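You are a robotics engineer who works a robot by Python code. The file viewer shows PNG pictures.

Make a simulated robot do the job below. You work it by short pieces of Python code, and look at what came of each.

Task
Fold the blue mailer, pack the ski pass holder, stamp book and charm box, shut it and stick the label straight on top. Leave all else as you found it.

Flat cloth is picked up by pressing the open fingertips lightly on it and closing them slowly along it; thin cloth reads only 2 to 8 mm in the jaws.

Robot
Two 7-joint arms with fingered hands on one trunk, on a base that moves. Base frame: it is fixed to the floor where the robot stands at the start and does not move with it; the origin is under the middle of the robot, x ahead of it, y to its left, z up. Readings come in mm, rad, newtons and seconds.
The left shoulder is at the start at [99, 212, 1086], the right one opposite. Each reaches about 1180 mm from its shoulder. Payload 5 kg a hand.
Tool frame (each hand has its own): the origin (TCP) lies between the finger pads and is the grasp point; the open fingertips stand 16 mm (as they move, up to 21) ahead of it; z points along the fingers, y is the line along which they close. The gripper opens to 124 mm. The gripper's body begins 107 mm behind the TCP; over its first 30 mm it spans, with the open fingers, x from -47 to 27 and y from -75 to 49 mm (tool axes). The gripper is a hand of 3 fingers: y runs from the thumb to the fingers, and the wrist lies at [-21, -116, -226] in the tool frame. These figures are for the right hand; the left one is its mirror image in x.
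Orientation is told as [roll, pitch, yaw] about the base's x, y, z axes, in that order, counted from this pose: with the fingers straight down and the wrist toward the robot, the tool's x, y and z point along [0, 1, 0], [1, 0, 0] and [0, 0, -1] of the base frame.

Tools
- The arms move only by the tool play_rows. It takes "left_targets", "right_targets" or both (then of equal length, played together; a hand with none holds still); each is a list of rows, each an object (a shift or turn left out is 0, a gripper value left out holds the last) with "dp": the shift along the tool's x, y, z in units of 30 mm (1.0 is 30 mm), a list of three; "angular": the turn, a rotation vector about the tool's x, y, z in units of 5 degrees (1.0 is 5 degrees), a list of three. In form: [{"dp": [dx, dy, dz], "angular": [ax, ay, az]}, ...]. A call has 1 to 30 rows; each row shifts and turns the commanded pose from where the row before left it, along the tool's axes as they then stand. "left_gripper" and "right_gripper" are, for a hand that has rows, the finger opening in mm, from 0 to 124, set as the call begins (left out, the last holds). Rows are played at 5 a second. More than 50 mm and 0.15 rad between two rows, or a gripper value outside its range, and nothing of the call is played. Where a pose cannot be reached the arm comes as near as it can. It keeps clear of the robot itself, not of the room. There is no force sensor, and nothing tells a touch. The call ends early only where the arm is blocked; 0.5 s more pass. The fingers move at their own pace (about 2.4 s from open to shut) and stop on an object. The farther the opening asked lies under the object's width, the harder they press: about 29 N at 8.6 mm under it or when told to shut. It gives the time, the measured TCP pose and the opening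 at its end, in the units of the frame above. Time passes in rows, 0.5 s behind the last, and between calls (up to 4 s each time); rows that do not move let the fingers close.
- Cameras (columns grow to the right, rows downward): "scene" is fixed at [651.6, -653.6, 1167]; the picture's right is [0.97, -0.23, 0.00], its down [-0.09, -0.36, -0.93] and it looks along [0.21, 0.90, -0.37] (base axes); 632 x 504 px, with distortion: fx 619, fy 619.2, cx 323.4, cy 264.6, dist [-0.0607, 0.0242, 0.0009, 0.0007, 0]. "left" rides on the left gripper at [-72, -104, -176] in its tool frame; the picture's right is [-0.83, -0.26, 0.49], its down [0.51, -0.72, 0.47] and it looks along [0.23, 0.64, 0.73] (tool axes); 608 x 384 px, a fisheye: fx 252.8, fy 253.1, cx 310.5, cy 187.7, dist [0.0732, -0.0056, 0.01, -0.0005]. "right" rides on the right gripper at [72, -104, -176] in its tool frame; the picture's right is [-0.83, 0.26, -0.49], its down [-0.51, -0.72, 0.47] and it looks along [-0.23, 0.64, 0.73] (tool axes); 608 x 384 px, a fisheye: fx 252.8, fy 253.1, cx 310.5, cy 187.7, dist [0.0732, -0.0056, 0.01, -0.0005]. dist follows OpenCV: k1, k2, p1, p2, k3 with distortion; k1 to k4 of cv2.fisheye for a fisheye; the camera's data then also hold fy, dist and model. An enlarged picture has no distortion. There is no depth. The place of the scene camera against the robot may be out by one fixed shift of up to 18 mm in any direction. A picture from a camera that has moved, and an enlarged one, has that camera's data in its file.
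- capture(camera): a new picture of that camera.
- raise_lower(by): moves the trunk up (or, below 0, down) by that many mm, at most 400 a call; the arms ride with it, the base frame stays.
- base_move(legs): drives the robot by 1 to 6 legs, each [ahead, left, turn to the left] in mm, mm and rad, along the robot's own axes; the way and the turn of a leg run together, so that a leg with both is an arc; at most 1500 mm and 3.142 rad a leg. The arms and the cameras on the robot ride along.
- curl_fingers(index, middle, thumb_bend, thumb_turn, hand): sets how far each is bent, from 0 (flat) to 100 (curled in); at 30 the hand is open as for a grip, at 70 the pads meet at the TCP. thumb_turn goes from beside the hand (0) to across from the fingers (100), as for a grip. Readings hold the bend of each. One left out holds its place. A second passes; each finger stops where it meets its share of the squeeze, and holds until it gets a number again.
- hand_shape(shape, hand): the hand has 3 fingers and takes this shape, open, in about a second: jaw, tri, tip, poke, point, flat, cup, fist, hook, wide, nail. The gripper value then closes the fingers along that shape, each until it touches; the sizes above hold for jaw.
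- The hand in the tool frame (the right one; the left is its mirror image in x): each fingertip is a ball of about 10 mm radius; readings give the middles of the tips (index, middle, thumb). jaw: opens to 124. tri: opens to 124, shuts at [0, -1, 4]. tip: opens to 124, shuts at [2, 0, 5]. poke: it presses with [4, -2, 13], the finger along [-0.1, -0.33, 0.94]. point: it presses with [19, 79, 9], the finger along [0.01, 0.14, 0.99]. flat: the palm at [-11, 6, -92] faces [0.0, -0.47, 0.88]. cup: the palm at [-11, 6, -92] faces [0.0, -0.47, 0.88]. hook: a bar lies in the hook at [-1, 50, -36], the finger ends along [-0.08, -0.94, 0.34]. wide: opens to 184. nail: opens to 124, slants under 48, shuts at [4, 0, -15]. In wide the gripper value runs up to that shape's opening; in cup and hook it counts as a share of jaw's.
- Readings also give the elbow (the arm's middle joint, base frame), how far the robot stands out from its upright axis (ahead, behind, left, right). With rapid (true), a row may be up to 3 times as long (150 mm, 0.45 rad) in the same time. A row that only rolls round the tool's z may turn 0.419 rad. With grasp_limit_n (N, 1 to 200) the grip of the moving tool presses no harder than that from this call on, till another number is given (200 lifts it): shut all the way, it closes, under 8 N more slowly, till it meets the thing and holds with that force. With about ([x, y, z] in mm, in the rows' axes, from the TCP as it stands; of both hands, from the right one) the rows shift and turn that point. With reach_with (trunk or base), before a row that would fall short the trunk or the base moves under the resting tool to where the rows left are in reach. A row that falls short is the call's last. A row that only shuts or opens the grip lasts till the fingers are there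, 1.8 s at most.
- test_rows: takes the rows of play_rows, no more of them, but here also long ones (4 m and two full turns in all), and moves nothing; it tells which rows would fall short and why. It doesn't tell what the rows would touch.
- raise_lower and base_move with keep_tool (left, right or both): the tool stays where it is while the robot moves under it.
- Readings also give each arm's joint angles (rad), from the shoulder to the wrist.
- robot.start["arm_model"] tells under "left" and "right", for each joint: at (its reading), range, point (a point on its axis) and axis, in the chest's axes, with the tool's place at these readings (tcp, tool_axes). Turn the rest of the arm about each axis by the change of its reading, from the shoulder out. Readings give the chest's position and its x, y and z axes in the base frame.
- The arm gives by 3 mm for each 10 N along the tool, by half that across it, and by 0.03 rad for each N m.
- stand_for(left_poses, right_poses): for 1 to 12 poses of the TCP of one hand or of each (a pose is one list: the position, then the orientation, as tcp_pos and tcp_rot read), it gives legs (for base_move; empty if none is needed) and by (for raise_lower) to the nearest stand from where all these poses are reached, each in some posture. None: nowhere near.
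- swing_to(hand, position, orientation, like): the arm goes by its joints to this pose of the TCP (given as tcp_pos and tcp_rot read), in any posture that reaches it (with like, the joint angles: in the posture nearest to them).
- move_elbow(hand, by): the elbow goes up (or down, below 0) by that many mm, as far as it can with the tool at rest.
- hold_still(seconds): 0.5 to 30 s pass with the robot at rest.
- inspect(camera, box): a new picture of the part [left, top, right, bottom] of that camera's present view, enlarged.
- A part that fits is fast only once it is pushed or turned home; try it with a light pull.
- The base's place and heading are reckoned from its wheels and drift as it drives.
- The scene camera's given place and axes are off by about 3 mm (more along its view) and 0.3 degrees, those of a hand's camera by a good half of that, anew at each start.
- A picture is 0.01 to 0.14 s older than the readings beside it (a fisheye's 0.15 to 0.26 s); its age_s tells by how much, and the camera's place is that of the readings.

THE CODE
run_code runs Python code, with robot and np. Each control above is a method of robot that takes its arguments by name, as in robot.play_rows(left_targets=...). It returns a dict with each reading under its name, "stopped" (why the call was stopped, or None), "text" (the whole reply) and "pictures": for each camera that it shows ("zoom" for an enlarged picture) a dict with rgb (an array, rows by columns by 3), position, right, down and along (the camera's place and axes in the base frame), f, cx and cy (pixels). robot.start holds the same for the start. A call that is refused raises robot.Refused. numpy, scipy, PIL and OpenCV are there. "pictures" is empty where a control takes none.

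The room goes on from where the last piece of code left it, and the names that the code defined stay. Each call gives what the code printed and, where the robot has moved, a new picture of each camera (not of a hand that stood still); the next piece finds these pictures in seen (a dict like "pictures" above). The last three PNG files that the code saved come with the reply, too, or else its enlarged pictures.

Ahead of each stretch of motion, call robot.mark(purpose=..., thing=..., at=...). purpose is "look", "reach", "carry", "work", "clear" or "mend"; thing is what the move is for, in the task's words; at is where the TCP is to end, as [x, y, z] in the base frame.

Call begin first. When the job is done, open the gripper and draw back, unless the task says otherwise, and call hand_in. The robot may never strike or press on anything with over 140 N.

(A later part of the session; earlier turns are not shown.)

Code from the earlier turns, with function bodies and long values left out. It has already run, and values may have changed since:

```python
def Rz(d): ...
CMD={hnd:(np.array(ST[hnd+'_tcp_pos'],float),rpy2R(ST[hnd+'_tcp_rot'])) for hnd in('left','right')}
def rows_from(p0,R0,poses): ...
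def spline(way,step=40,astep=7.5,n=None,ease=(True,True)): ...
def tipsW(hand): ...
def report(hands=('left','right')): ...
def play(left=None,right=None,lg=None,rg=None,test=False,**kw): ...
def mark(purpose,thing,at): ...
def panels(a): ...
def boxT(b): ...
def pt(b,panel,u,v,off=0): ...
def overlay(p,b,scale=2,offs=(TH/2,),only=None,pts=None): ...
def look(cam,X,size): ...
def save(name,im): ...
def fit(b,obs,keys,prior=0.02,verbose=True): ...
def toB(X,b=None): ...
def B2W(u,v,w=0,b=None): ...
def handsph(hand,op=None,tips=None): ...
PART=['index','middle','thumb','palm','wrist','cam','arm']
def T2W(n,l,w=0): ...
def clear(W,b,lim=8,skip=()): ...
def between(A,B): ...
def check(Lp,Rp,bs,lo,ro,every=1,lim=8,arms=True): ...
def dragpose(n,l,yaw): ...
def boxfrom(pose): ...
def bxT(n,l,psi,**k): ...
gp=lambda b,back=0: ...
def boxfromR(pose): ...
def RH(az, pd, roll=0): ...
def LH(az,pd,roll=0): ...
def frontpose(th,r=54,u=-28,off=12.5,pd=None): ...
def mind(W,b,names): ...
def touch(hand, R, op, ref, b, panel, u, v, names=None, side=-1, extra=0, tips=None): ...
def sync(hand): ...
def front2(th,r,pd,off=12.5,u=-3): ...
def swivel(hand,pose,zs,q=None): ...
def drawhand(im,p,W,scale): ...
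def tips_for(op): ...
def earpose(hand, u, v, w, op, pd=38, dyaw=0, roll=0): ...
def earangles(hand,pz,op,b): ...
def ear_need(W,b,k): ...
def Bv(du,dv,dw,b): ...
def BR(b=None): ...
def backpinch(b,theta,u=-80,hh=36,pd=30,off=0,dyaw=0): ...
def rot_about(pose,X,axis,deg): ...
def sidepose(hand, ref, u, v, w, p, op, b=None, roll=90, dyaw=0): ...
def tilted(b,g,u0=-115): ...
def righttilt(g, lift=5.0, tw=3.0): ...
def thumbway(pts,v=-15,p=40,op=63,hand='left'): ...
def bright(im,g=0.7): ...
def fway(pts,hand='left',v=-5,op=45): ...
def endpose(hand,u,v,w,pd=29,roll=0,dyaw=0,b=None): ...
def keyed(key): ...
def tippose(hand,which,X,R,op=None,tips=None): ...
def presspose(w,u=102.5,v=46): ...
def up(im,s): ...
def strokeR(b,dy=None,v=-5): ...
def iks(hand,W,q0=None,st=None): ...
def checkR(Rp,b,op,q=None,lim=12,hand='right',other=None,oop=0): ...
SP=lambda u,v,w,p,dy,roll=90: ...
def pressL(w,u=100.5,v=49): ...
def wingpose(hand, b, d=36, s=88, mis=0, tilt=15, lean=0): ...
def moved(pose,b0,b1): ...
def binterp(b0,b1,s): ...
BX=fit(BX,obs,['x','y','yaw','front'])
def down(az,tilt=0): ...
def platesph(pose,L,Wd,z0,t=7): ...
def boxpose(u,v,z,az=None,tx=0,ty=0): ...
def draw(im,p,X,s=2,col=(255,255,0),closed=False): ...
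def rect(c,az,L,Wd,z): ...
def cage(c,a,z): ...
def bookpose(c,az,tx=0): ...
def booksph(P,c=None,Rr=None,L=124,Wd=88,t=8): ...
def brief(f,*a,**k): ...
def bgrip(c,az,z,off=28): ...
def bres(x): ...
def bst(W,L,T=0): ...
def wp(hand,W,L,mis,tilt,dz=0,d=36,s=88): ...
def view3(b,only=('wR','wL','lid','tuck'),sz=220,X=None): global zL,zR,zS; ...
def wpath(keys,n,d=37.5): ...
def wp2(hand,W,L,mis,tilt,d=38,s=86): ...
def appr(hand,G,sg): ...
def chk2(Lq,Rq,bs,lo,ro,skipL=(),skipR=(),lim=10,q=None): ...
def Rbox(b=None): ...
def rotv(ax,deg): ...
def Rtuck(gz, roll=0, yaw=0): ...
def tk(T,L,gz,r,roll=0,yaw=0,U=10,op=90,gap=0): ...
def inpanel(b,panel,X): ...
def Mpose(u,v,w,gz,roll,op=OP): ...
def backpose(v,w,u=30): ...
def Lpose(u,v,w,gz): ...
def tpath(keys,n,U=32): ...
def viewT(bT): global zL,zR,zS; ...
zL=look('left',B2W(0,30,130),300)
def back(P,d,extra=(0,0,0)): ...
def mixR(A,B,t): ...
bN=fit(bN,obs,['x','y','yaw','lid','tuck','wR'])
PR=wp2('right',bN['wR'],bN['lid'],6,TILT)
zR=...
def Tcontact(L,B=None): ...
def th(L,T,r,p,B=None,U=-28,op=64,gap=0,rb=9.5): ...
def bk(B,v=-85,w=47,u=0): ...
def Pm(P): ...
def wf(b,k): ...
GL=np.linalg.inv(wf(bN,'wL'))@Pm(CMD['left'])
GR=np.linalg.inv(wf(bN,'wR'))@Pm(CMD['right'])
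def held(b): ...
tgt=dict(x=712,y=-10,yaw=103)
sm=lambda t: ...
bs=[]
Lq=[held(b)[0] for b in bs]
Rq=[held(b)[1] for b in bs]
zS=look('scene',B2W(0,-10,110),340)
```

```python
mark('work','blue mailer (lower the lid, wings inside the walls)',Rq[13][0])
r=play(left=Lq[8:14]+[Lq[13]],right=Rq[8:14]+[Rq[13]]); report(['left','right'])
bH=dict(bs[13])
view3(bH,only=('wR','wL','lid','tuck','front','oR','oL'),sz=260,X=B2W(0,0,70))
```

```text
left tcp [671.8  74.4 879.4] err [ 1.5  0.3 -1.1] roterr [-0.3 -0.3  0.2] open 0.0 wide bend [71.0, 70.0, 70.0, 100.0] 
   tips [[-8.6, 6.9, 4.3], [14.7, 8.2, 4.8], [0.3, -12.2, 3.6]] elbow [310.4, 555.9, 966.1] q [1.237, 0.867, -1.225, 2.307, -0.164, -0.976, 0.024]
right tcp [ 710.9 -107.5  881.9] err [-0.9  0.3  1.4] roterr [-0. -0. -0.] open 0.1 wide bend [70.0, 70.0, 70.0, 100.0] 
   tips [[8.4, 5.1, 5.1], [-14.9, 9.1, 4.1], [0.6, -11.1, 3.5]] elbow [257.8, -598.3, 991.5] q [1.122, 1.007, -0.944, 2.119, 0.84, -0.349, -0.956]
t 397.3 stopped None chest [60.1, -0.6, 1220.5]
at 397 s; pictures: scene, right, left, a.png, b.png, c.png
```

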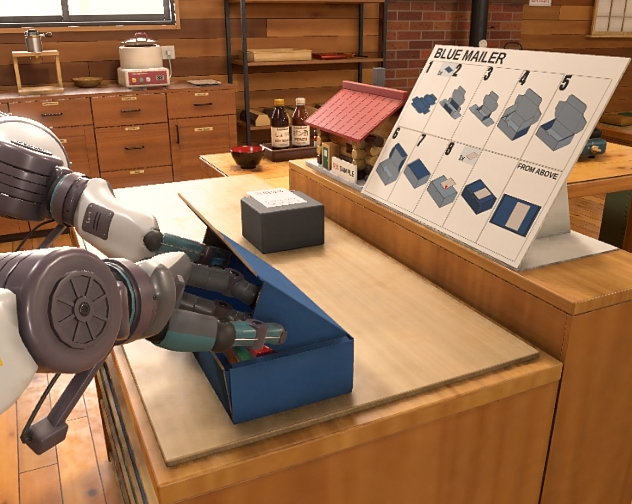

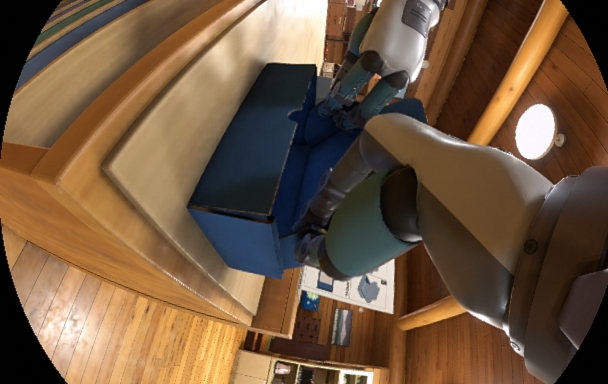

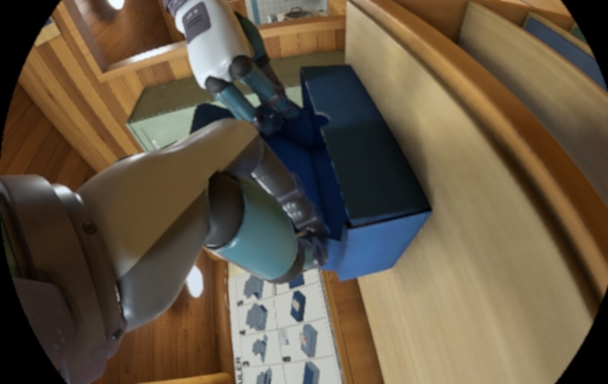

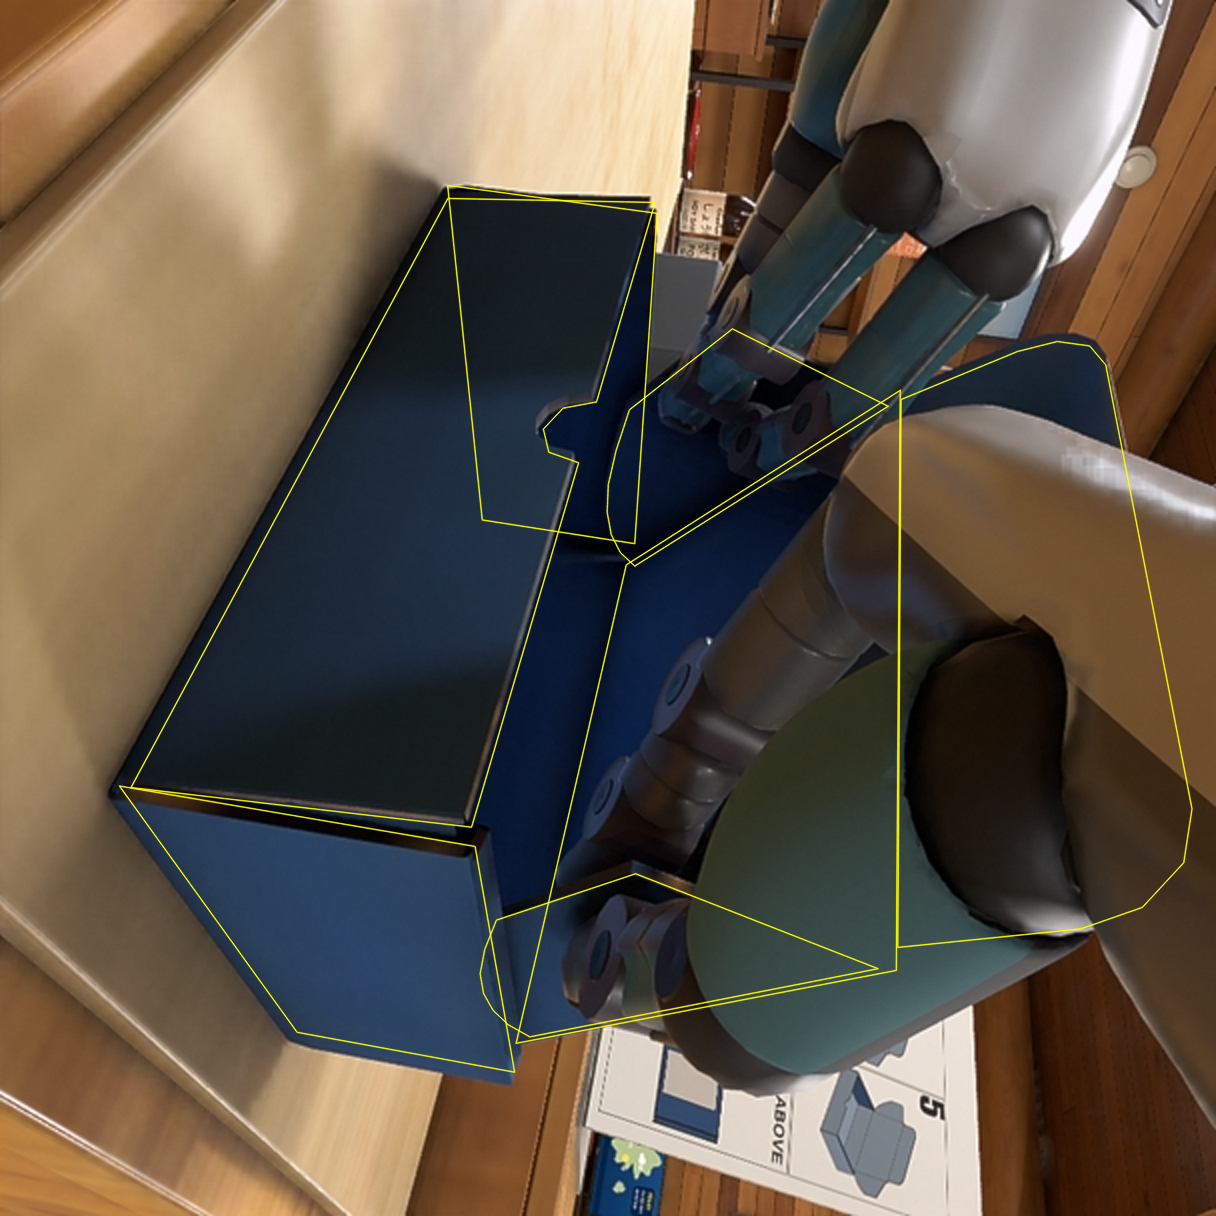

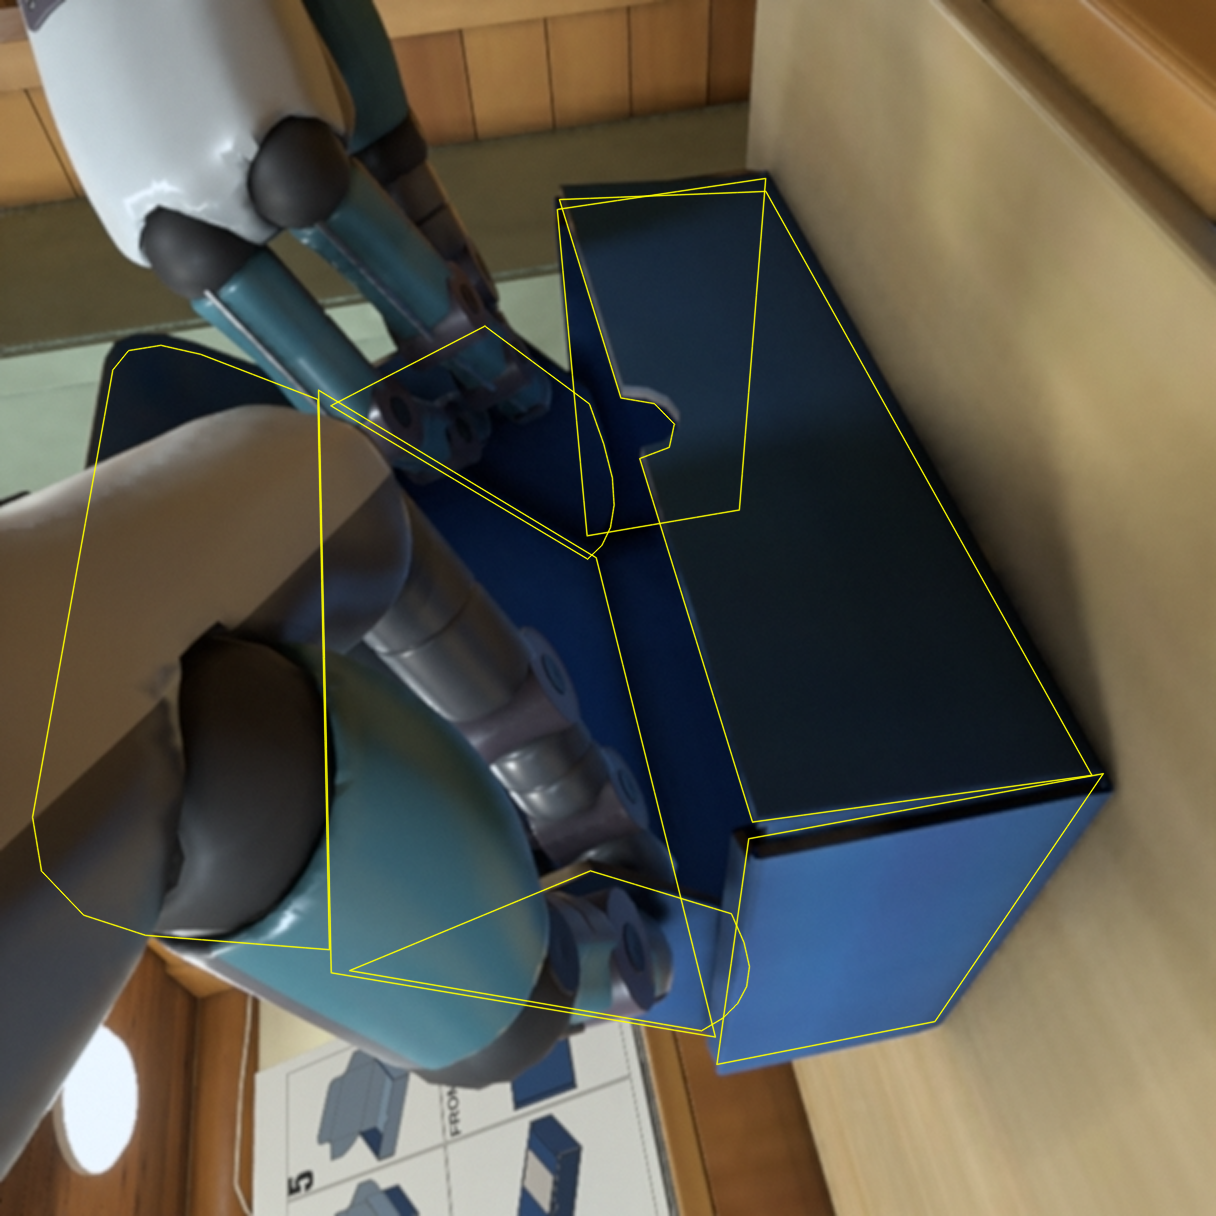

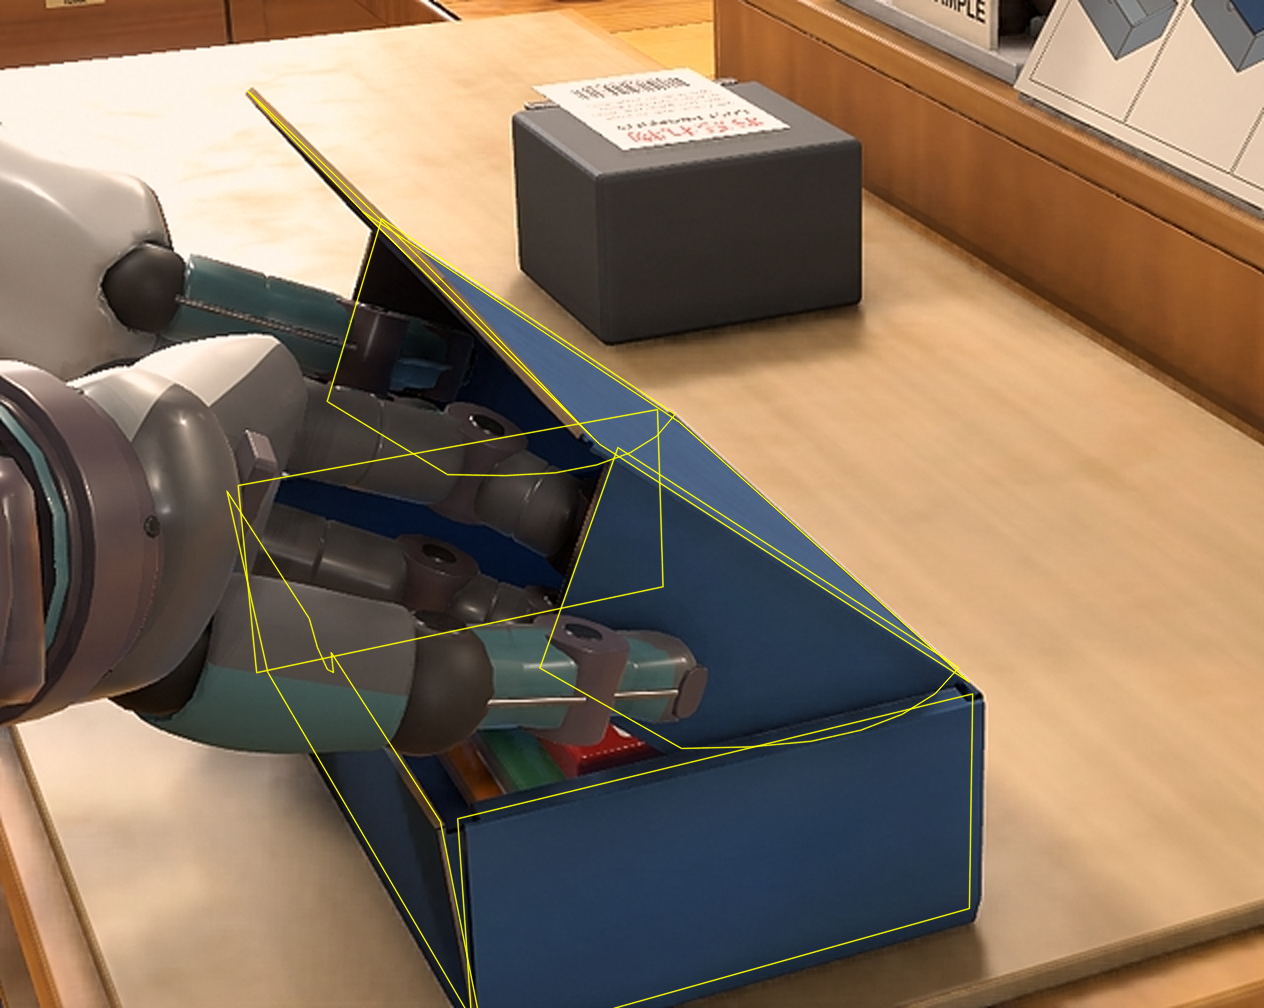

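```python
for op in (44,64,84,110):
    S_=handsph('right',op,None); print(op,S_[[PART[int(k)]=='thumb' for k in S_[:,4]]][:,:4].round().tolist()[-8:])
print(robot.start['arm_model']['right']['range'])
obs=[(zS,'lid',-97.5,-258,0,(590,444)),(zS,'tuck',81.5,-313,0,(250,92)),(zS,'oR',-171.5,-67.7,-1,(984,696)),(zS,'oR',-108,-67.7,-1,(976,919)),(zS,'oR',-171.5,67.7,-1,(466,826)),(zS,'front',-105,129,0,(440,827)),
(zR,'front',105,129,-1,(652,197)),(zR,'front',-105,129,0,(468,820)),(zR,'oR',-108,67.7,-1,(110,796)),(zR,'oR',-171.5,-67.7,-1,(514,1083)),
(zL,'front',-105,129,-1,(563,186)),(zL,'oL',108,67.7,-1,(1112,792)),(zL,'oL',171.5,-67.7,-1,(720,1075)),(zL,'oL',171.5,67.7,-1,(760,858))]
bH=fit(bH,obs,['x','y','yaw','lid','tuck','front','back','z'])
```

```text
44 [[5.0, -44.0, -83.0, 17.0], [4.0, -49.0, -64.0, 14.0], [3.0, -47.0, -50.0, 13.0], [3.0, -45.0, -36.0, 12.0], [2.0, -43.0, -22.0, 12.0], [1.0, -39.0, -13.0, 11.0], [1.0, -36.0, -5.0, 11.0], [0.0, -32.0, 3.0, 11.0]]
64 [[5.0, -47.0, -83.0, 17.0], [4.0, -53.0, -65.0, 14.0], [3.0, -52.0, -51.0, 13.0], [3.0, -51.0, -37.0, 12.0], [2.0, -50.0, -23.0, 12.0], [1.0, -48.0, -14.0, 11.0], [1.0, -45.0, -5.0, 11.0], [0.0, -42.0, 3.0, 11.0]]
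84 [[5.0, -32.0, -82.0, 17.0], [4.0, -30.0, -63.0, 14.0], [3.0, -33.0, -49.0, 13.0], [3.0, -37.0, -35.0, 12.0], [2.0, -40.0, -21.0, 12.0], [1.0, -44.0, -13.0, 11.0], [1.0, -48.0, -5.0, 11.0], [0.0, -52.0, 3.0, 11.0]]
110 [[5.0, -40.0, -82.0, 17.0], [4.0, -42.0, -63.0, 14.0], [3.0, -46.0, -49.0, 13.0], [3.0, -51.0, -36.0, 12.0], [2.0, -55.0, -22.0, 12.0], [1.0, -58.0, -14.0, 11.0], [1.0, -62.0, -5.0, 11.0], [0.0, -66.0, 3.0, 11.0]]
[[-1.15192, 2.96706], [-0.40143, 2.56563], [-2.56563, 2.56563], [0.03491, 2.51327], [-2.86234, 2.86234], [-2.00713, 2.00713], [-3.00197, 3.00197]]
{'x': 713.4, 'y': -9.7, 'yaw': 102.7, 'lid': 53.1, 'tuck': -13.7, 'front': 83.4, 'back': 86.5, 'z': 790.5} res [0.8 0.7 1.3 1.  0.4 1.  0.3 0.4 0.6 1.3 1.4 0.2 0.3 0.6]
at 397 s; pictures: none, as the robot has not moved
```

```python
BX.update(x=bH['x'],y=bH['y'],yaw=bH['yaw'],front=83.6,back=86.0); bH.update(z=791.2); Uv=Rz(BX['yaw'])[:,0]; Vv=Rz(BX['yaw'])[:,1]
ROP=68; HY=18; TU=-32
def Rth(p,yw=HY,B=None):
    B=B or BX; return Rz(B['yaw'])@rotv([1,0,0],-p)@Rz(-B['yaw'])@down(B['yaw']-90+yw)
print('z for p=30',(Rz(-BX['yaw'])@Rth(30))[:,2].round(2),'y',(Rz(-BX['yaw'])@Rth(30))[:,1].round(2))
def th(L,T,r,p,B=None,U=TU,op=ROP,gap=0,rb=9.7,yw=HY):
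    B=B or BX; b=dict(B,wL=90,wR=90,lid=L,tuck=T); M=pt(b,'tuck',U,-258-r,-(1.4+rb+gap))
    return tippose('right',2,M,Rth(p,yw,B),op=op),b
P1,b1=th(53.6,-13.7,51.5,-10,gap=3); b1=dict(b1,wL=90,wR=90)
R0=CMD['right'][1]; A0=back(CMD['right'],52,(0,0,0))
way=[CMD['right'],A0,(B2W(-150,92,150),mixR(R0,P1[1],.25)),(B2W(-150,75,225),mixR(R0,P1[1],.62)),(P1[0]+[0,0,42]-30*Uv,mixR(R0,P1[1],.93)),(P1[0]+[0,0,12],P1[1]),P1]
Rq=spline(way,step=36,astep=8); print(len(Rq),toB(A0[0],BX).round(),toB(P1[0],BX).round())
chk2([CMD['left']],Rq,b1,0,[10,20,30,40,50,60,64],skipL=('wL','oL','sL','iL'),lim=10)
print(robot.test_rows(right_targets=rows_from(*CMD['right'],Rq))['text'])
```

```text
z for p=30 [-0.  -0.5 -0.9] y [ 0.3 -0.8  0.5]
16 [[-94.  69. 114.]] [[-18.   4. 192.]]
0 L {'lid:middle': 10} R {'wR:index': 7, 'wR:middle': 5, 'wR:thumb': -1} (69, 'middle', 'middle') 
1 L {'lid:middle': 10} R {} (66, 'middle', 'middle') 
2 L {'lid:middle': 10} R {} (82, 'middle', 'middle') 
3 L {'lid:middle': 10} R {} (107, 'middle', 'index') 
4 L {'lid:middle': 10} R {} (120, 'middle', 'index') 
5 L {'lid:middle': 10} R {} (124, 'middle', 'index') 
6 L {'lid:middle': 10} R {} (136, 'middle', 'index') 
7 L {'lid:middle': 10} R {} (149, 'middle', 'index') 
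8 L {'lid:middle': 10} R {} (161, 'middle', 'index') 
9 L {'lid:middle': 10} R {} (163, 'middle', 'index') 
10 L {'lid:middle': 10} R {} (152, 'middle', 'index') 
11 L {'lid:middle': 10} R {} (138, 'middle', 'index') 
12 L {'lid:middle': 10} R {} (127, 'middle', 'index') 
13 L {'lid:middle': 10} R {} (110, 'middle', 'thumb') 
14 L {'lid:middle': 10} R {} (86, 'middle', 'thumb') 
15 L {'lid:middle': 10} R {'tuck:thumb': 3} (79, 'middle', 'thumb') 
ql [1.24, 0.87, -1.22, 2.31, -0.15, -0.98, 0.02] qr [1.56, 0.53, -0.86, 1.89, 1.01, -1.64, 0.52]
every row is in reach
right fingertips at the last pose, as now bent (base frame): [[714.0, -18.0, 977.0], [728.0, -36.0, 977.0], [704.0, -34.0, 982.0]]
at 397 s; pictures: scene
```

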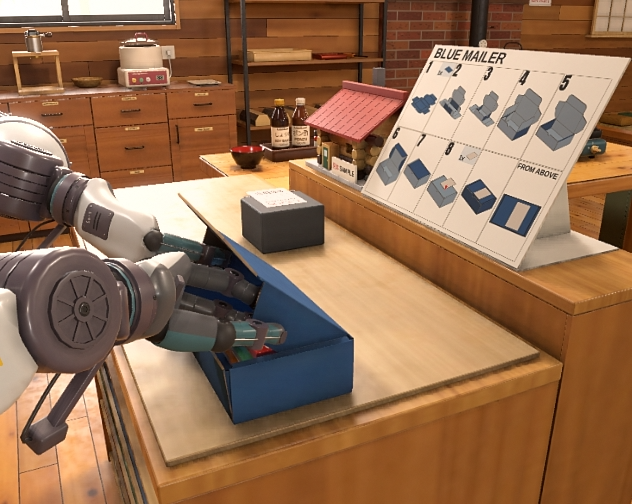

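```python
P1,b1=th(53.6,-13.7,51,-20,gap=3); b1=dict(b1,wL=90,wR=90)
way=[CMD['right'],A0,(B2W(-146,90,152),mixR(R0,P1[1],.27)),(B2W(-140,62,222),mixR(R0,P1[1],.64)),(P1[0]+[0,0,40]-28*Uv-6*Vv,mixR(R0,P1[1],.94)),(P1[0]+[0,0,11]-6*Vv,P1[1]),P1]
Rq=spline(way,step=36,astep=8); print(len(Rq))
chk2([CMD['left']],[CMD['right']]+Rq,b1,0,[10,20,30,40,50,60,64],skipL=('wL','oL','sL','iL','lid'),lim=14)
t=robot.test_rows(right_targets=rows_from(*CMD['right'],Rq))['text']; print(t)
if 'every row' in t:
    mark('reach','blue mailer (tuck flap)',P1[0])
    r=play(right=[CMD['right']]+Rq+[Rq[-1]],rg=ROP); report(['left','right'])
    print([inpanel(b1,'tuck',t)[0].round(1) for t in tipsW('right')])
    zS=look('scene',B2W(0,10,120),300); save('c.png',overlay(zS,b1,only=('wR','lid','tuck','front','oR'),pts=tipsW('right')))
    zR=look('right',pt(b1,'tuck',-30,-300),200); save('a.png',overlay(zR,b1,only=('lid','tuck','front'),offs=(-1.4,),pts=tipsW('right')))
```

```text
17
0 L {} R {'lid:middle': 9, 'tuck:middle': 13, 'wR:index': 5, 'wR:middle': 2, 'wR:thumb': 2, 'oR:thumb': 12, 'sR:thumb': 12, 'iR:thumb': 13} (71, 'middle', 'middle') 
1 L {} R {'lid:middle': 13, 'wR:index': 12, 'wR:middle': 10, 'wR:thumb': 3} (65, 'middle', 'middle') 
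2 L {} R {} (62, 'middle', 'middle') 
3 L {} R {} (73, 'middle', 'middle') 
4 L {} R {'tuck:middle': 12} (93, 'middle', 'index') 
5 L {} R {'tuck:middle': 4} (107, 'middle', 'index') 
6 L {} R {'tuck:middle': 0} (114, 'middle', 'index') 
7 L {} R {'tuck:index': 4, 'tuck:middle': 10} (123, 'middle', 'index') 
8 L {} R {'tuck:index': 8} (135, 'middle', 'index') 
9 L {} R {} (146, 'middle', 'index') 
10 L {} R {} (154, 'middle', 'index') 
11 L {} R {} (155, 'middle', 'index') 
12 L {} R {} (144, 'middle', 'index') 
13 L {} R {} (129, 'middle', 'index') 
14 L {} R {} (118, 'middle', 'index') 
15 L {} R {} (102, 'middle', 'index') 
16 L {} R {'tuck:thumb': 14} (83, 'middle', 'index') 
17 L {} R {'tuck:thumb': 3} (73, 'middle', 'index') 
ql [1.24, 0.87, -1.22, 2.31, -0.15, -0.98, 0.02] qr [1.59, 0.48, -0.86, 1.77, 1.11, -1.75, 0.51]
every row is in reach
right fingertips at the last pose, as now bent (base frame): [[711.0, -19.0, 969.0], [726.0, -37.0, 967.0], [702.0, -34.0, 976.0]]
left tcp [671.3  72.5 878.9] err [ 1.  -1.6 -1.6] roterr [-0.2 -0.3  0. ] open 0.0 wide bend [71.0, 70.0, 70.0, 100.0] 
   tips [[-7.9, 4.4, 3.8], [16.3, 9.2, 5.3], [0.3, -12.2, 3.6]] elbow [311.1, 556.6, 965.2] q [1.237, 0.866, -1.225, 2.307, -0.162, -0.977, 0.023]
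right tcp [712.1 -29.9 977.1] err [ 0.  -1.2  2.8] roterr [-0.1 -0.1  0. ] open 68.0 wide bend [48.0, 48.0, 48.0, 100.0] 
   tips [[9.2, 43.1, 4.6], [-16.4, 44.0, 5.0], [0.0, -44.3, 3.7]] elbow [474.0, -402.4, 1018.0] q [1.573, 0.464, -0.836, 1.768, 1.094, -1.773, 0.494]
t 403.5 stopped None chest [60.2, -0.8, 1220.3]
[array([   2.6, -244. ,  -59.5]), array([ -21.5, -236.5,  -64.1]), array([ -33.2, -310.9,  -15.2])]
at 403 s; pictures: scene, right, c.png, a.png
```

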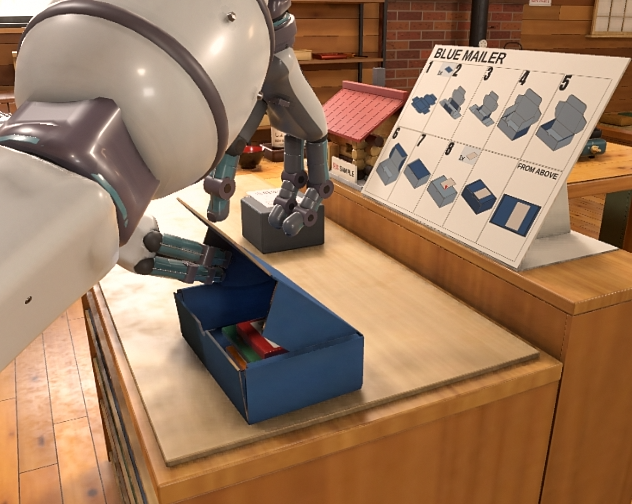

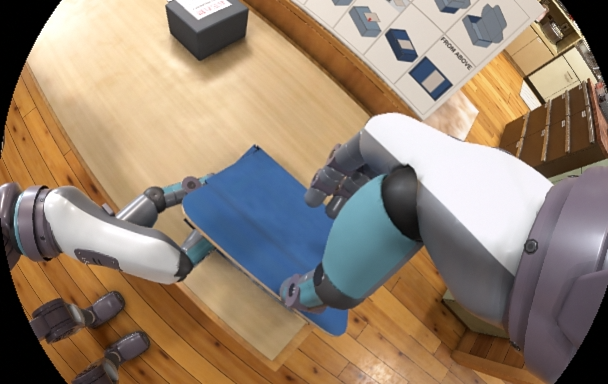

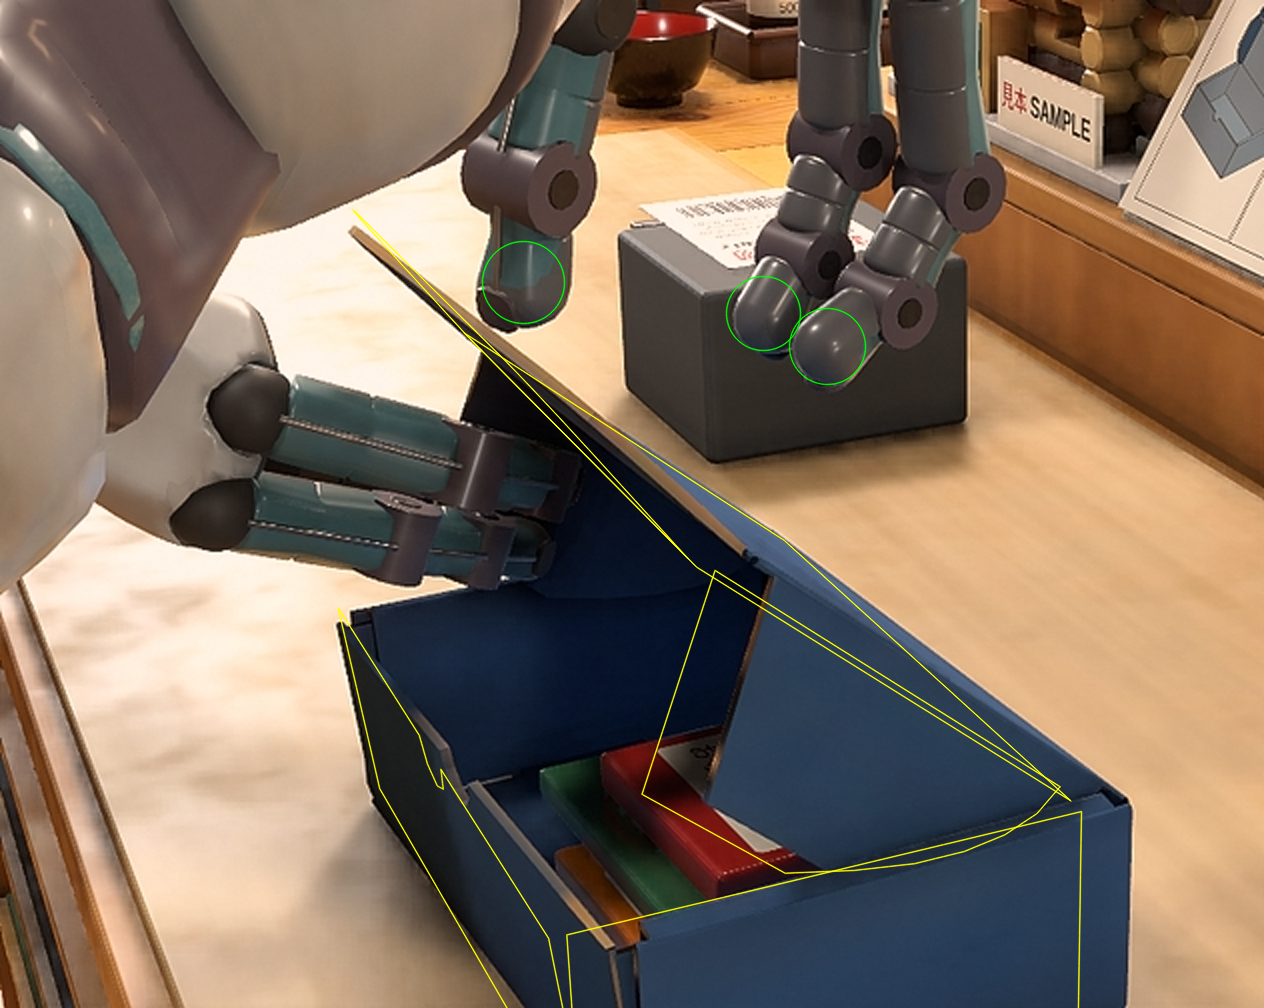

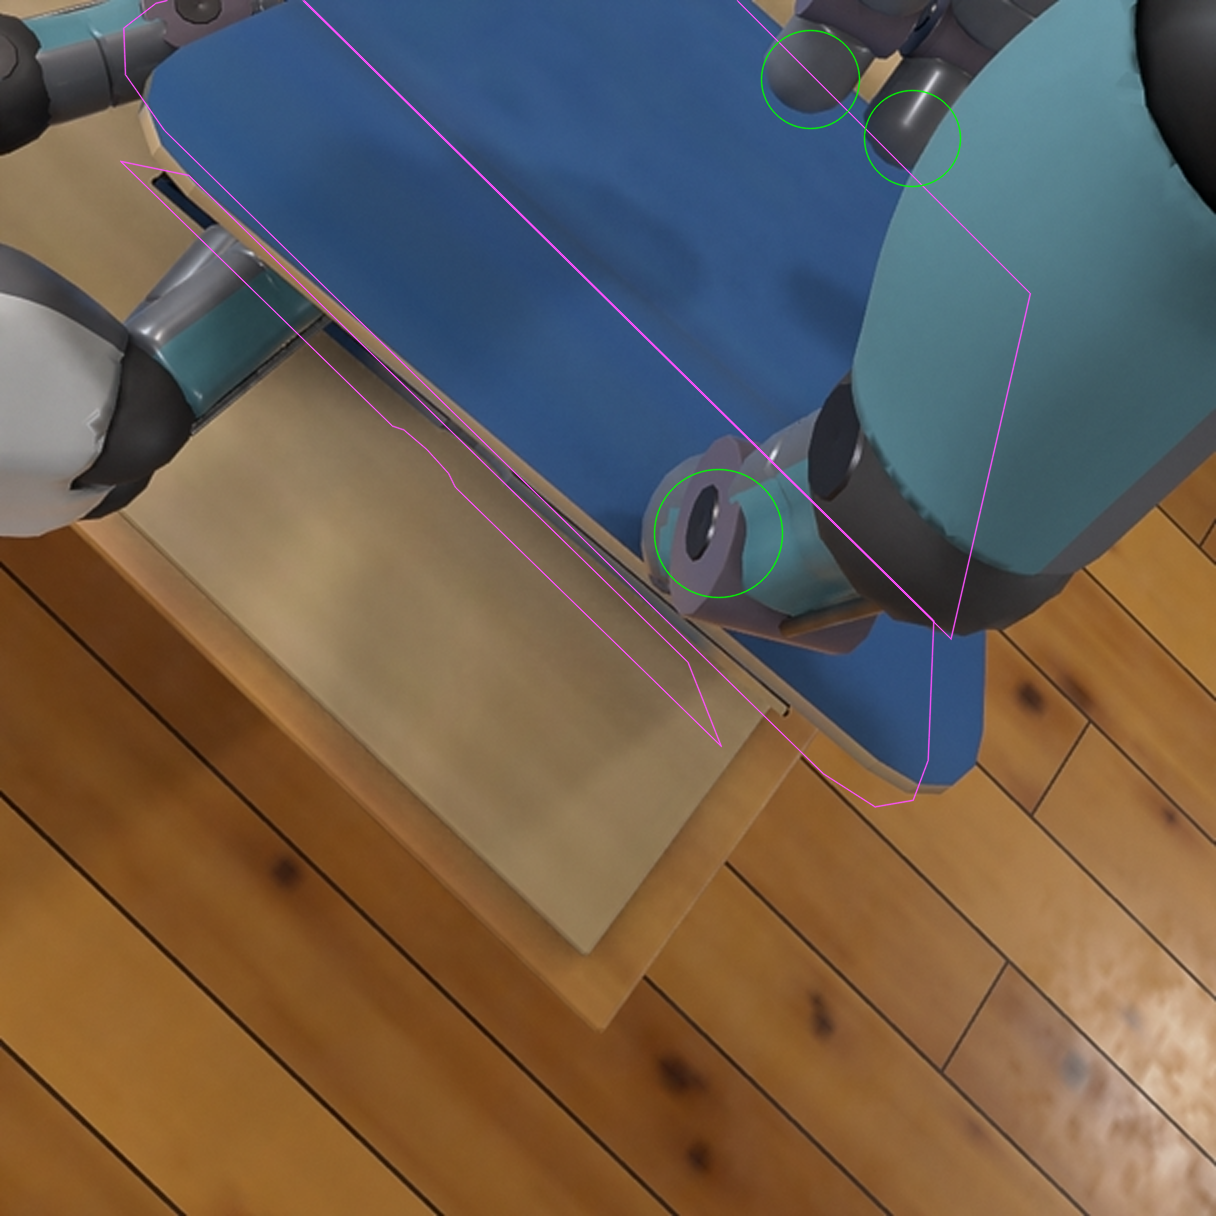

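```python
obs=[(zS,'lid',-97.5,-258,0,(752,556)),(zS,'tuck',81.5,-313,0,(352,232)),(zS,'oR',-171.5,-67.7,-1,(1130,806)),(zS,'oR',-171.5,67.7,-1,(640,946)),(zS,'front',-105,129,0,(612,948)),(zS,'front',105,129,-1,(338,623)),(zS,'front',105,66,-1,(373,802)),
(zR,'front',105,129,0,(156,180)),(zR,'front',-105,129,0,(786,714)),(zR,'tuck',-81.5,-313,-1,(948,786)),(zR,'tuck',-70.5,-316,-1,(918,785)),(zR,'tuck',81.5,-313,-1,(143,107)),(zR,'tuck',70.5,-316,-1,(160,150))]
b1=fit(b1,obs,['x','y','yaw','lid','tuck','z'])
print([inpanel(b1,'tuck',t)[0].round(1) for t in tipsW('right')]); print([inpanel(b1,'wL',t)[0].round(1) for t in tipsW('left')])
save('c.png',overlay(zS,b1,only=('wR','lid','tuck','front','oR'),pts=tipsW('right')))
save('a.png',overlay(zR,b1,only=('lid','tuck','front'),offs=(-1.4,),pts=tipsW('right')))
```

```text
{'x': 720.4, 'y': -11.9, 'yaw': 106.7, 'lid': 53.5, 'tuck': -9.5, 'z': 791.0} res [2.6 2.9 0.8 0.6 0.9 1.3 0.9 1.8 0.8 1.5 6.1 3.1 6.8]
[array([   4.8, -243.7,  -53.6]), array([ -19.7, -237. ,  -56.4]), array([ -25.7, -315.1,  -12.4])]
[array([ 143.9, -211.6,    7.2]), array([ 119.7, -216.3,    9.9]), array([ 137.3, -213.1,  -10.1])]
at 403 s; pictures: c.png, a.png
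```

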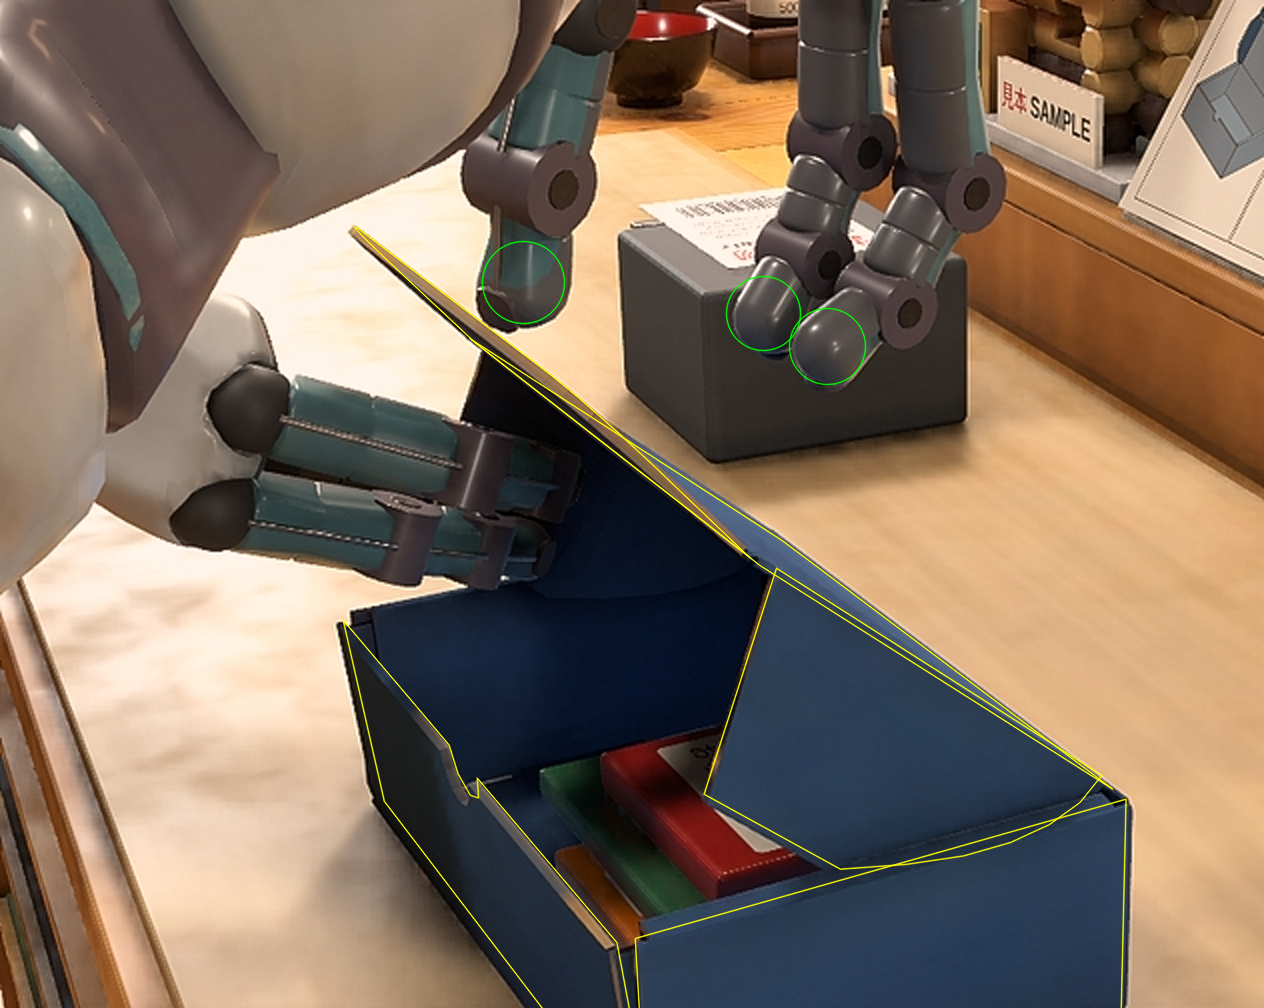

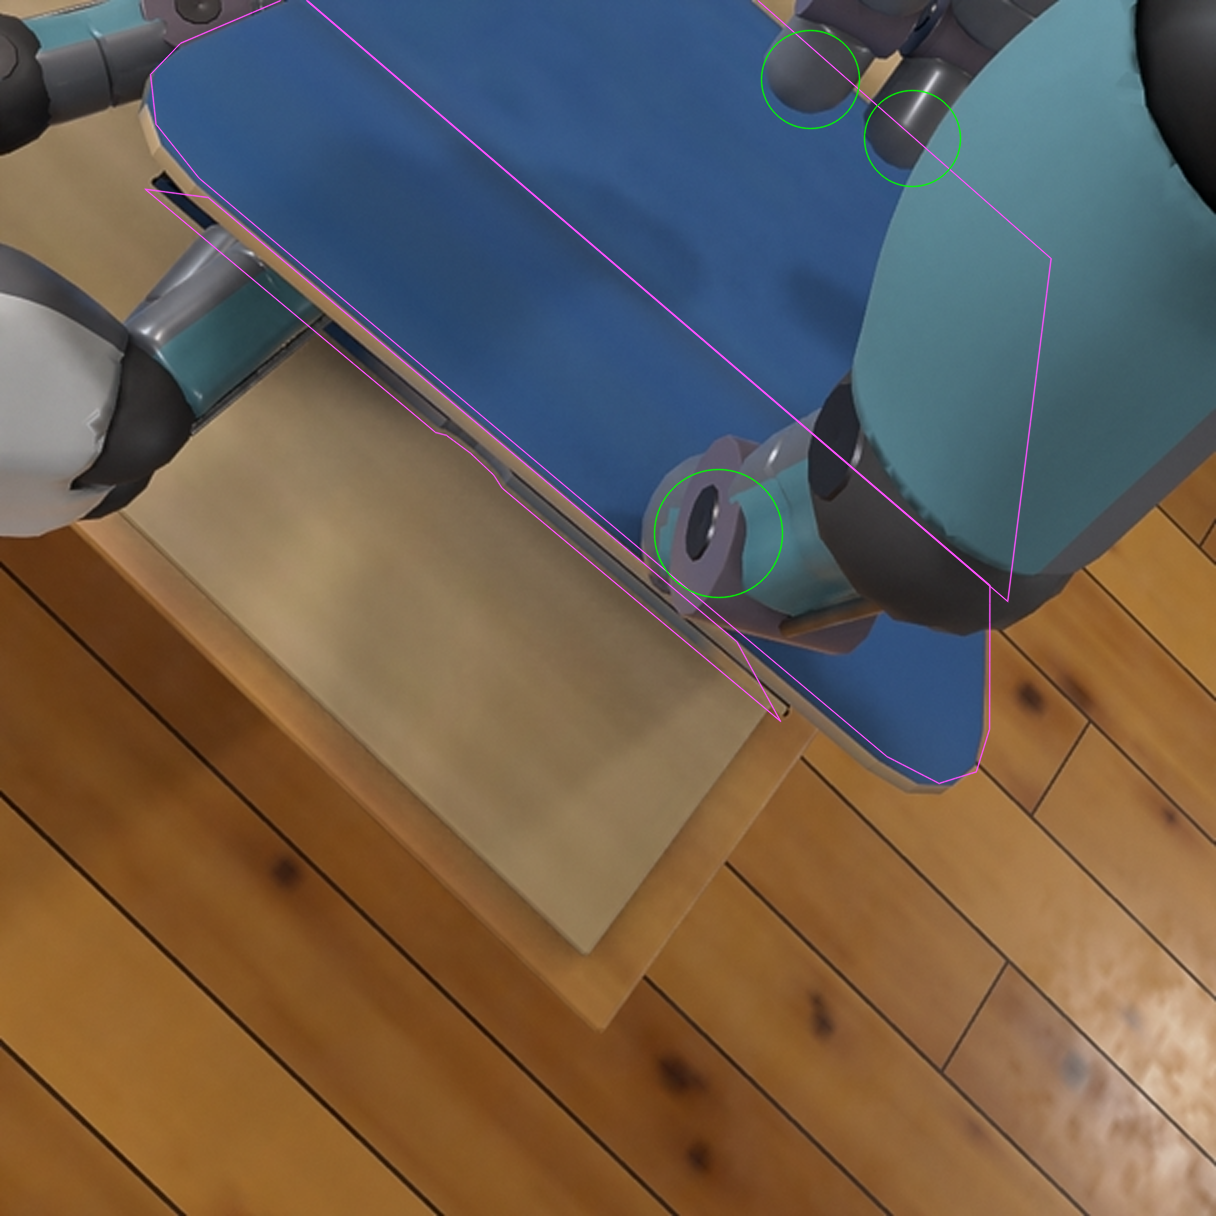

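```python
BX.update(x=b1['x'],y=b1['y'],yaw=b1['yaw']); Uv=Rz(BX['yaw'])[:,0]; Vv=Rz(BX['yaw'])[:,1]
HY=14; TU=-30
K=dict(U=TU,yw=HY,rb=10.5)
P2,_=th(53.8,-9.5,50.5,-20,**K)
# lid down, no-slip
dn=[]
for L in (55,58,62.5,67.5,72.5,77.5,82,85.5,87):
    f=(L-53.8)/(93-53.8); T=-9.5+8*min(1,f*2.5); p=-20+24*f; rr=50.5-10.5*np.radians((L-53.8)+(T+9.5)-(p+20))
    dn.append(th(L,T,rr,p,**K))
print('r end',rr)
R0=CMD['left'][1]; PB=bk(BX,v=-93,w=52,u=8); A0=back(CMD['left'],55)
way=[CMD['left'],A0,(B2W(178,88,128),mixR(R0,PB[1],.12)),(B2W(205,10,140),mixR(R0,PB[1],.5)),(B2W(150,-105,110),mixR(R0,PB[1],.88)),(B2W(55,-116,66),PB[1]),PB]
Lq=[CMD['left']]+spline(way,step=40,astep=8); print(len(Lq))
n0=7
Rq=[P2]*n0+[x[0] for x in dn]; bs=[dict(b1,z=791.2)]*n0+[x[1] for x in dn]
chk2(Lq,Rq,bs,[10,20,30,40,50,60,70,80],64,skipR=('tuck',),lim=14)
print(robot.test_rows(left_targets=rows_from(*CMD['left'],Lq),right_targets=rows_from(*CMD['right'],(Rq+[Rq[-1]]*20)[:len(Lq)]))['text'])
```

```text
r end 46.674736945129
17
0 L {'lid:middle': 10, 'wL:index': 4, 'wL:middle': 2, 'wL:thumb': 3, 'oL:thumb': 12, 'sL:thumb': 12, 'iL:thumb': 13} R {} (74, 'middle', 'index') 
1 L {'wL:index': 12, 'wL:middle': 10, 'wL:thumb': 4} R {} (70, 'middle', 'thumb') 
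2 L {} R {} (75, 'middle', 'thumb') 
3 L {} R {} (103, 'middle', 'thumb') 
4 L {} R {} (132, 'middle', 'thumb') ERR 12 0
5 L {} R {} (143, 'middle', 'thumb') ERR 3 0
6 L {} R {} (140, 'middle', 'index') 
7 L {} R {} (127, 'middle', 'index') 
8 L {} R {} (106, 'middle', 'index') 
9 L {} R {} (88, 'middle', 'index') 
10 L {} R {} (89, 'index', 'index') 
11 L {} R {} (96, 'index', 'index') 
12 L {} R {} (93, 'index', 'middle') 
13 L {} R {'lid:index': 13, 'lid:middle': 13} (84, 'index', 'middle') 
14 L {} R {'lid:index': 11, 'lid:middle': 11} (72, 'index', 'middle') 
15 L {'back:index': 14, 'lid:index': 14} R {'lid:index': 10, 'lid:middle': 11} (59, 'palm', 'middle') 
16 L {'back:index': 8, 'back:thumb': 13, 'lid:index': 8, 'lid:thumb': 13} R {'lid:index': 10, 'lid:middle': 11} (51, 'palm', 'middle') 
ql [1.7, 0.57, -1.27, 1.46, 1.54, -1.04, -0.51] qr [1.33, 0.67, -0.89, 2.11, 0.77, -1.42, 0.56]
left hand would fall short: row 5 (row 5: joint 4 at its end (1 is at the shoulder); short by 30.0 mm and 0.035 rad; another posture of the arm reaches the last pose; with reach_with the robot looks for a place from which the rows are in reach)
left fingertips at the last pose, as now bent (base frame): [[806.0, 16.0, 842.0], [830.0, 19.0, 841.0], [809.0, 33.0, 842.0]]
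right fingertips at the last pose, as now bent (base frame): [[702.0, -17.0, 886.0], [716.0, -38.0, 886.0], [631.0, -70.0, 887.0]]
at 403 s; pictures: scene
```

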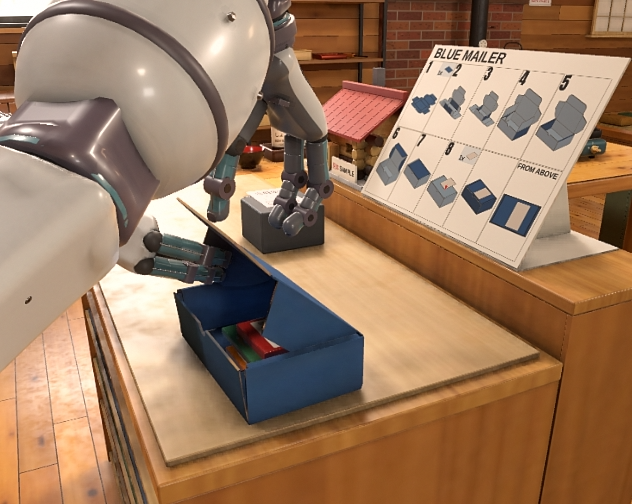

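```python
A0=back(CMD['left'],48,(0,0,-3))
way=[CMD['left'],A0,(B2W(165,62,104),mixR(R0,PB[1],.2)),(B2W(200,-5,112),mixR(R0,PB[1],.55)),(B2W(155,-108,98),mixR(R0,PB[1],.9)),(B2W(55,-116,64),PB[1]),PB]
Lq=[CMD['left']]+spline(way,step=38,astep=8); print(len(Lq))
chk2(Lq,Rq,bs,[10,20,30,40,50,60,70,80],64,skipR=('tuck','lid'),lim=16)
print(robot.test_rows(left_targets=rows_from(*CMD['left'],Lq),right_targets=rows_from(*CMD['right'],(Rq+[Rq[-1]]*20)[:len(Lq)]))['text'])
```

```text
16
0 L {'lid:middle': 10, 'wL:index': 4, 'wL:middle': 2, 'wL:thumb': 3, 'oL:thumb': 12, 'sL:index': 15, 'sL:thumb': 12, 'iL:index': 15, 'iL:thumb': 13} R {} (74, 'middle', 'index') 
1 L {'lid:middle': 15, 'wL:index': 11, 'wL:middle': 10, 'wL:thumb': 4} R {} (71, 'middle', 'thumb') 
2 L {} R {} (77, 'middle', 'thumb') 
3 L {'wL:index': 16, 'wL:middle': 11} R {} (102, 'middle', 'thumb') 
4 L {} R {} (125, 'middle', 'thumb') 
5 L {} R {} (127, 'middle', 'index') 
6 L {} R {} (119, 'middle', 'index') 
7 L {} R {} (104, 'middle', 'index') 
8 L {} R {} (91, 'middle', 'index') 
9 L {} R {} (94, 'index', 'index') 
10 L {} R {} (100, 'index', 'index') 
11 L {} R {} (94, 'index', 'middle') 
12 L {} R {} (81, 'index', 'middle') 
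13 L {} R {} (69, 'index', 'middle') 
14 L {'back:index': 14, 'lid:index': 14} R {} (56, 'palm', 'middle') 
15 L {'back:index': 8, 'back:thumb': 13, 'lid:index': 8, 'lid:thumb': 13} R {} (51, 'palm', 'middle') 
ql [1.59, 0.53, -1.09, 1.46, 1.43, -1.14, -0.52] qr [1.33, 0.67, -0.89, 2.11, 0.77, -1.42, 0.56]
every row is in reach
left fingertips at the last pose, as now bent (base frame): [[806.0, 16.0, 842.0], [830.0, 19.0, 841.0], [809.0, 33.0, 842.0]]
right fingertips at the last pose, as now bent (base frame): [[702.0, -17.0, 886.0], [716.0, -38.0, 886.0], [631.0, -70.0, 887.0]]
at 403 s; pictures: scene
```

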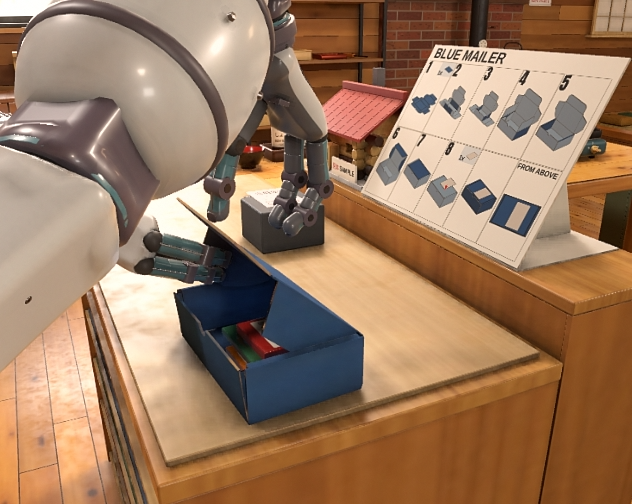

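```python
mark('reach','blue mailer (tuck flap)',P2[0])
Pm1=(P2[0]*0.75+CMD['right'][0]*0.25-1.0*Vv+[0,0,1.],P2[1])
r=play(right=[Pm1,P2,P2]); report(['right'])
print([inpanel(b1,'tuck',t)[0].round(1) for t in tipsW('right')])
zS=look('scene',pt(b1,'tuck',-30,-290),150); save('c.png',overlay(zS,b1,only=('lid','tuck'),pts=tipsW('right')))
zR=look('right',pt(b1,'tuck',-30,-300),160); save('a.png',overlay(zR,b1,only=('lid','tuck'),offs=(-1.4,),pts=tipsW('right')))
```

```text
right tcp [717.2 -33.2 973. ] err [0.9 0.1 2.7] roterr [ 0.1  0.  -0.1] open 66.4 wide bend [48.0, 48.0, 49.0, 100.0] 
   tips [[9.2, 43.1, 4.6], [-16.4, 44.0, 5.0], [0.3, -43.2, 4.8]] elbow [473.8, -401.5, 1016.2] q [1.578, 0.464, -0.846, 1.756, 1.084, -1.775, 0.482]
t 404.2 stopped None chest [60.2, -0.8, 1220.3]
[array([  -0.1, -237.7,  -53.6]), array([ -24.8, -231.4,  -56.7]), array([ -29.5, -308.2,  -12.5])]
at 404 s; pictures: scene, right, c.png, a.png
```

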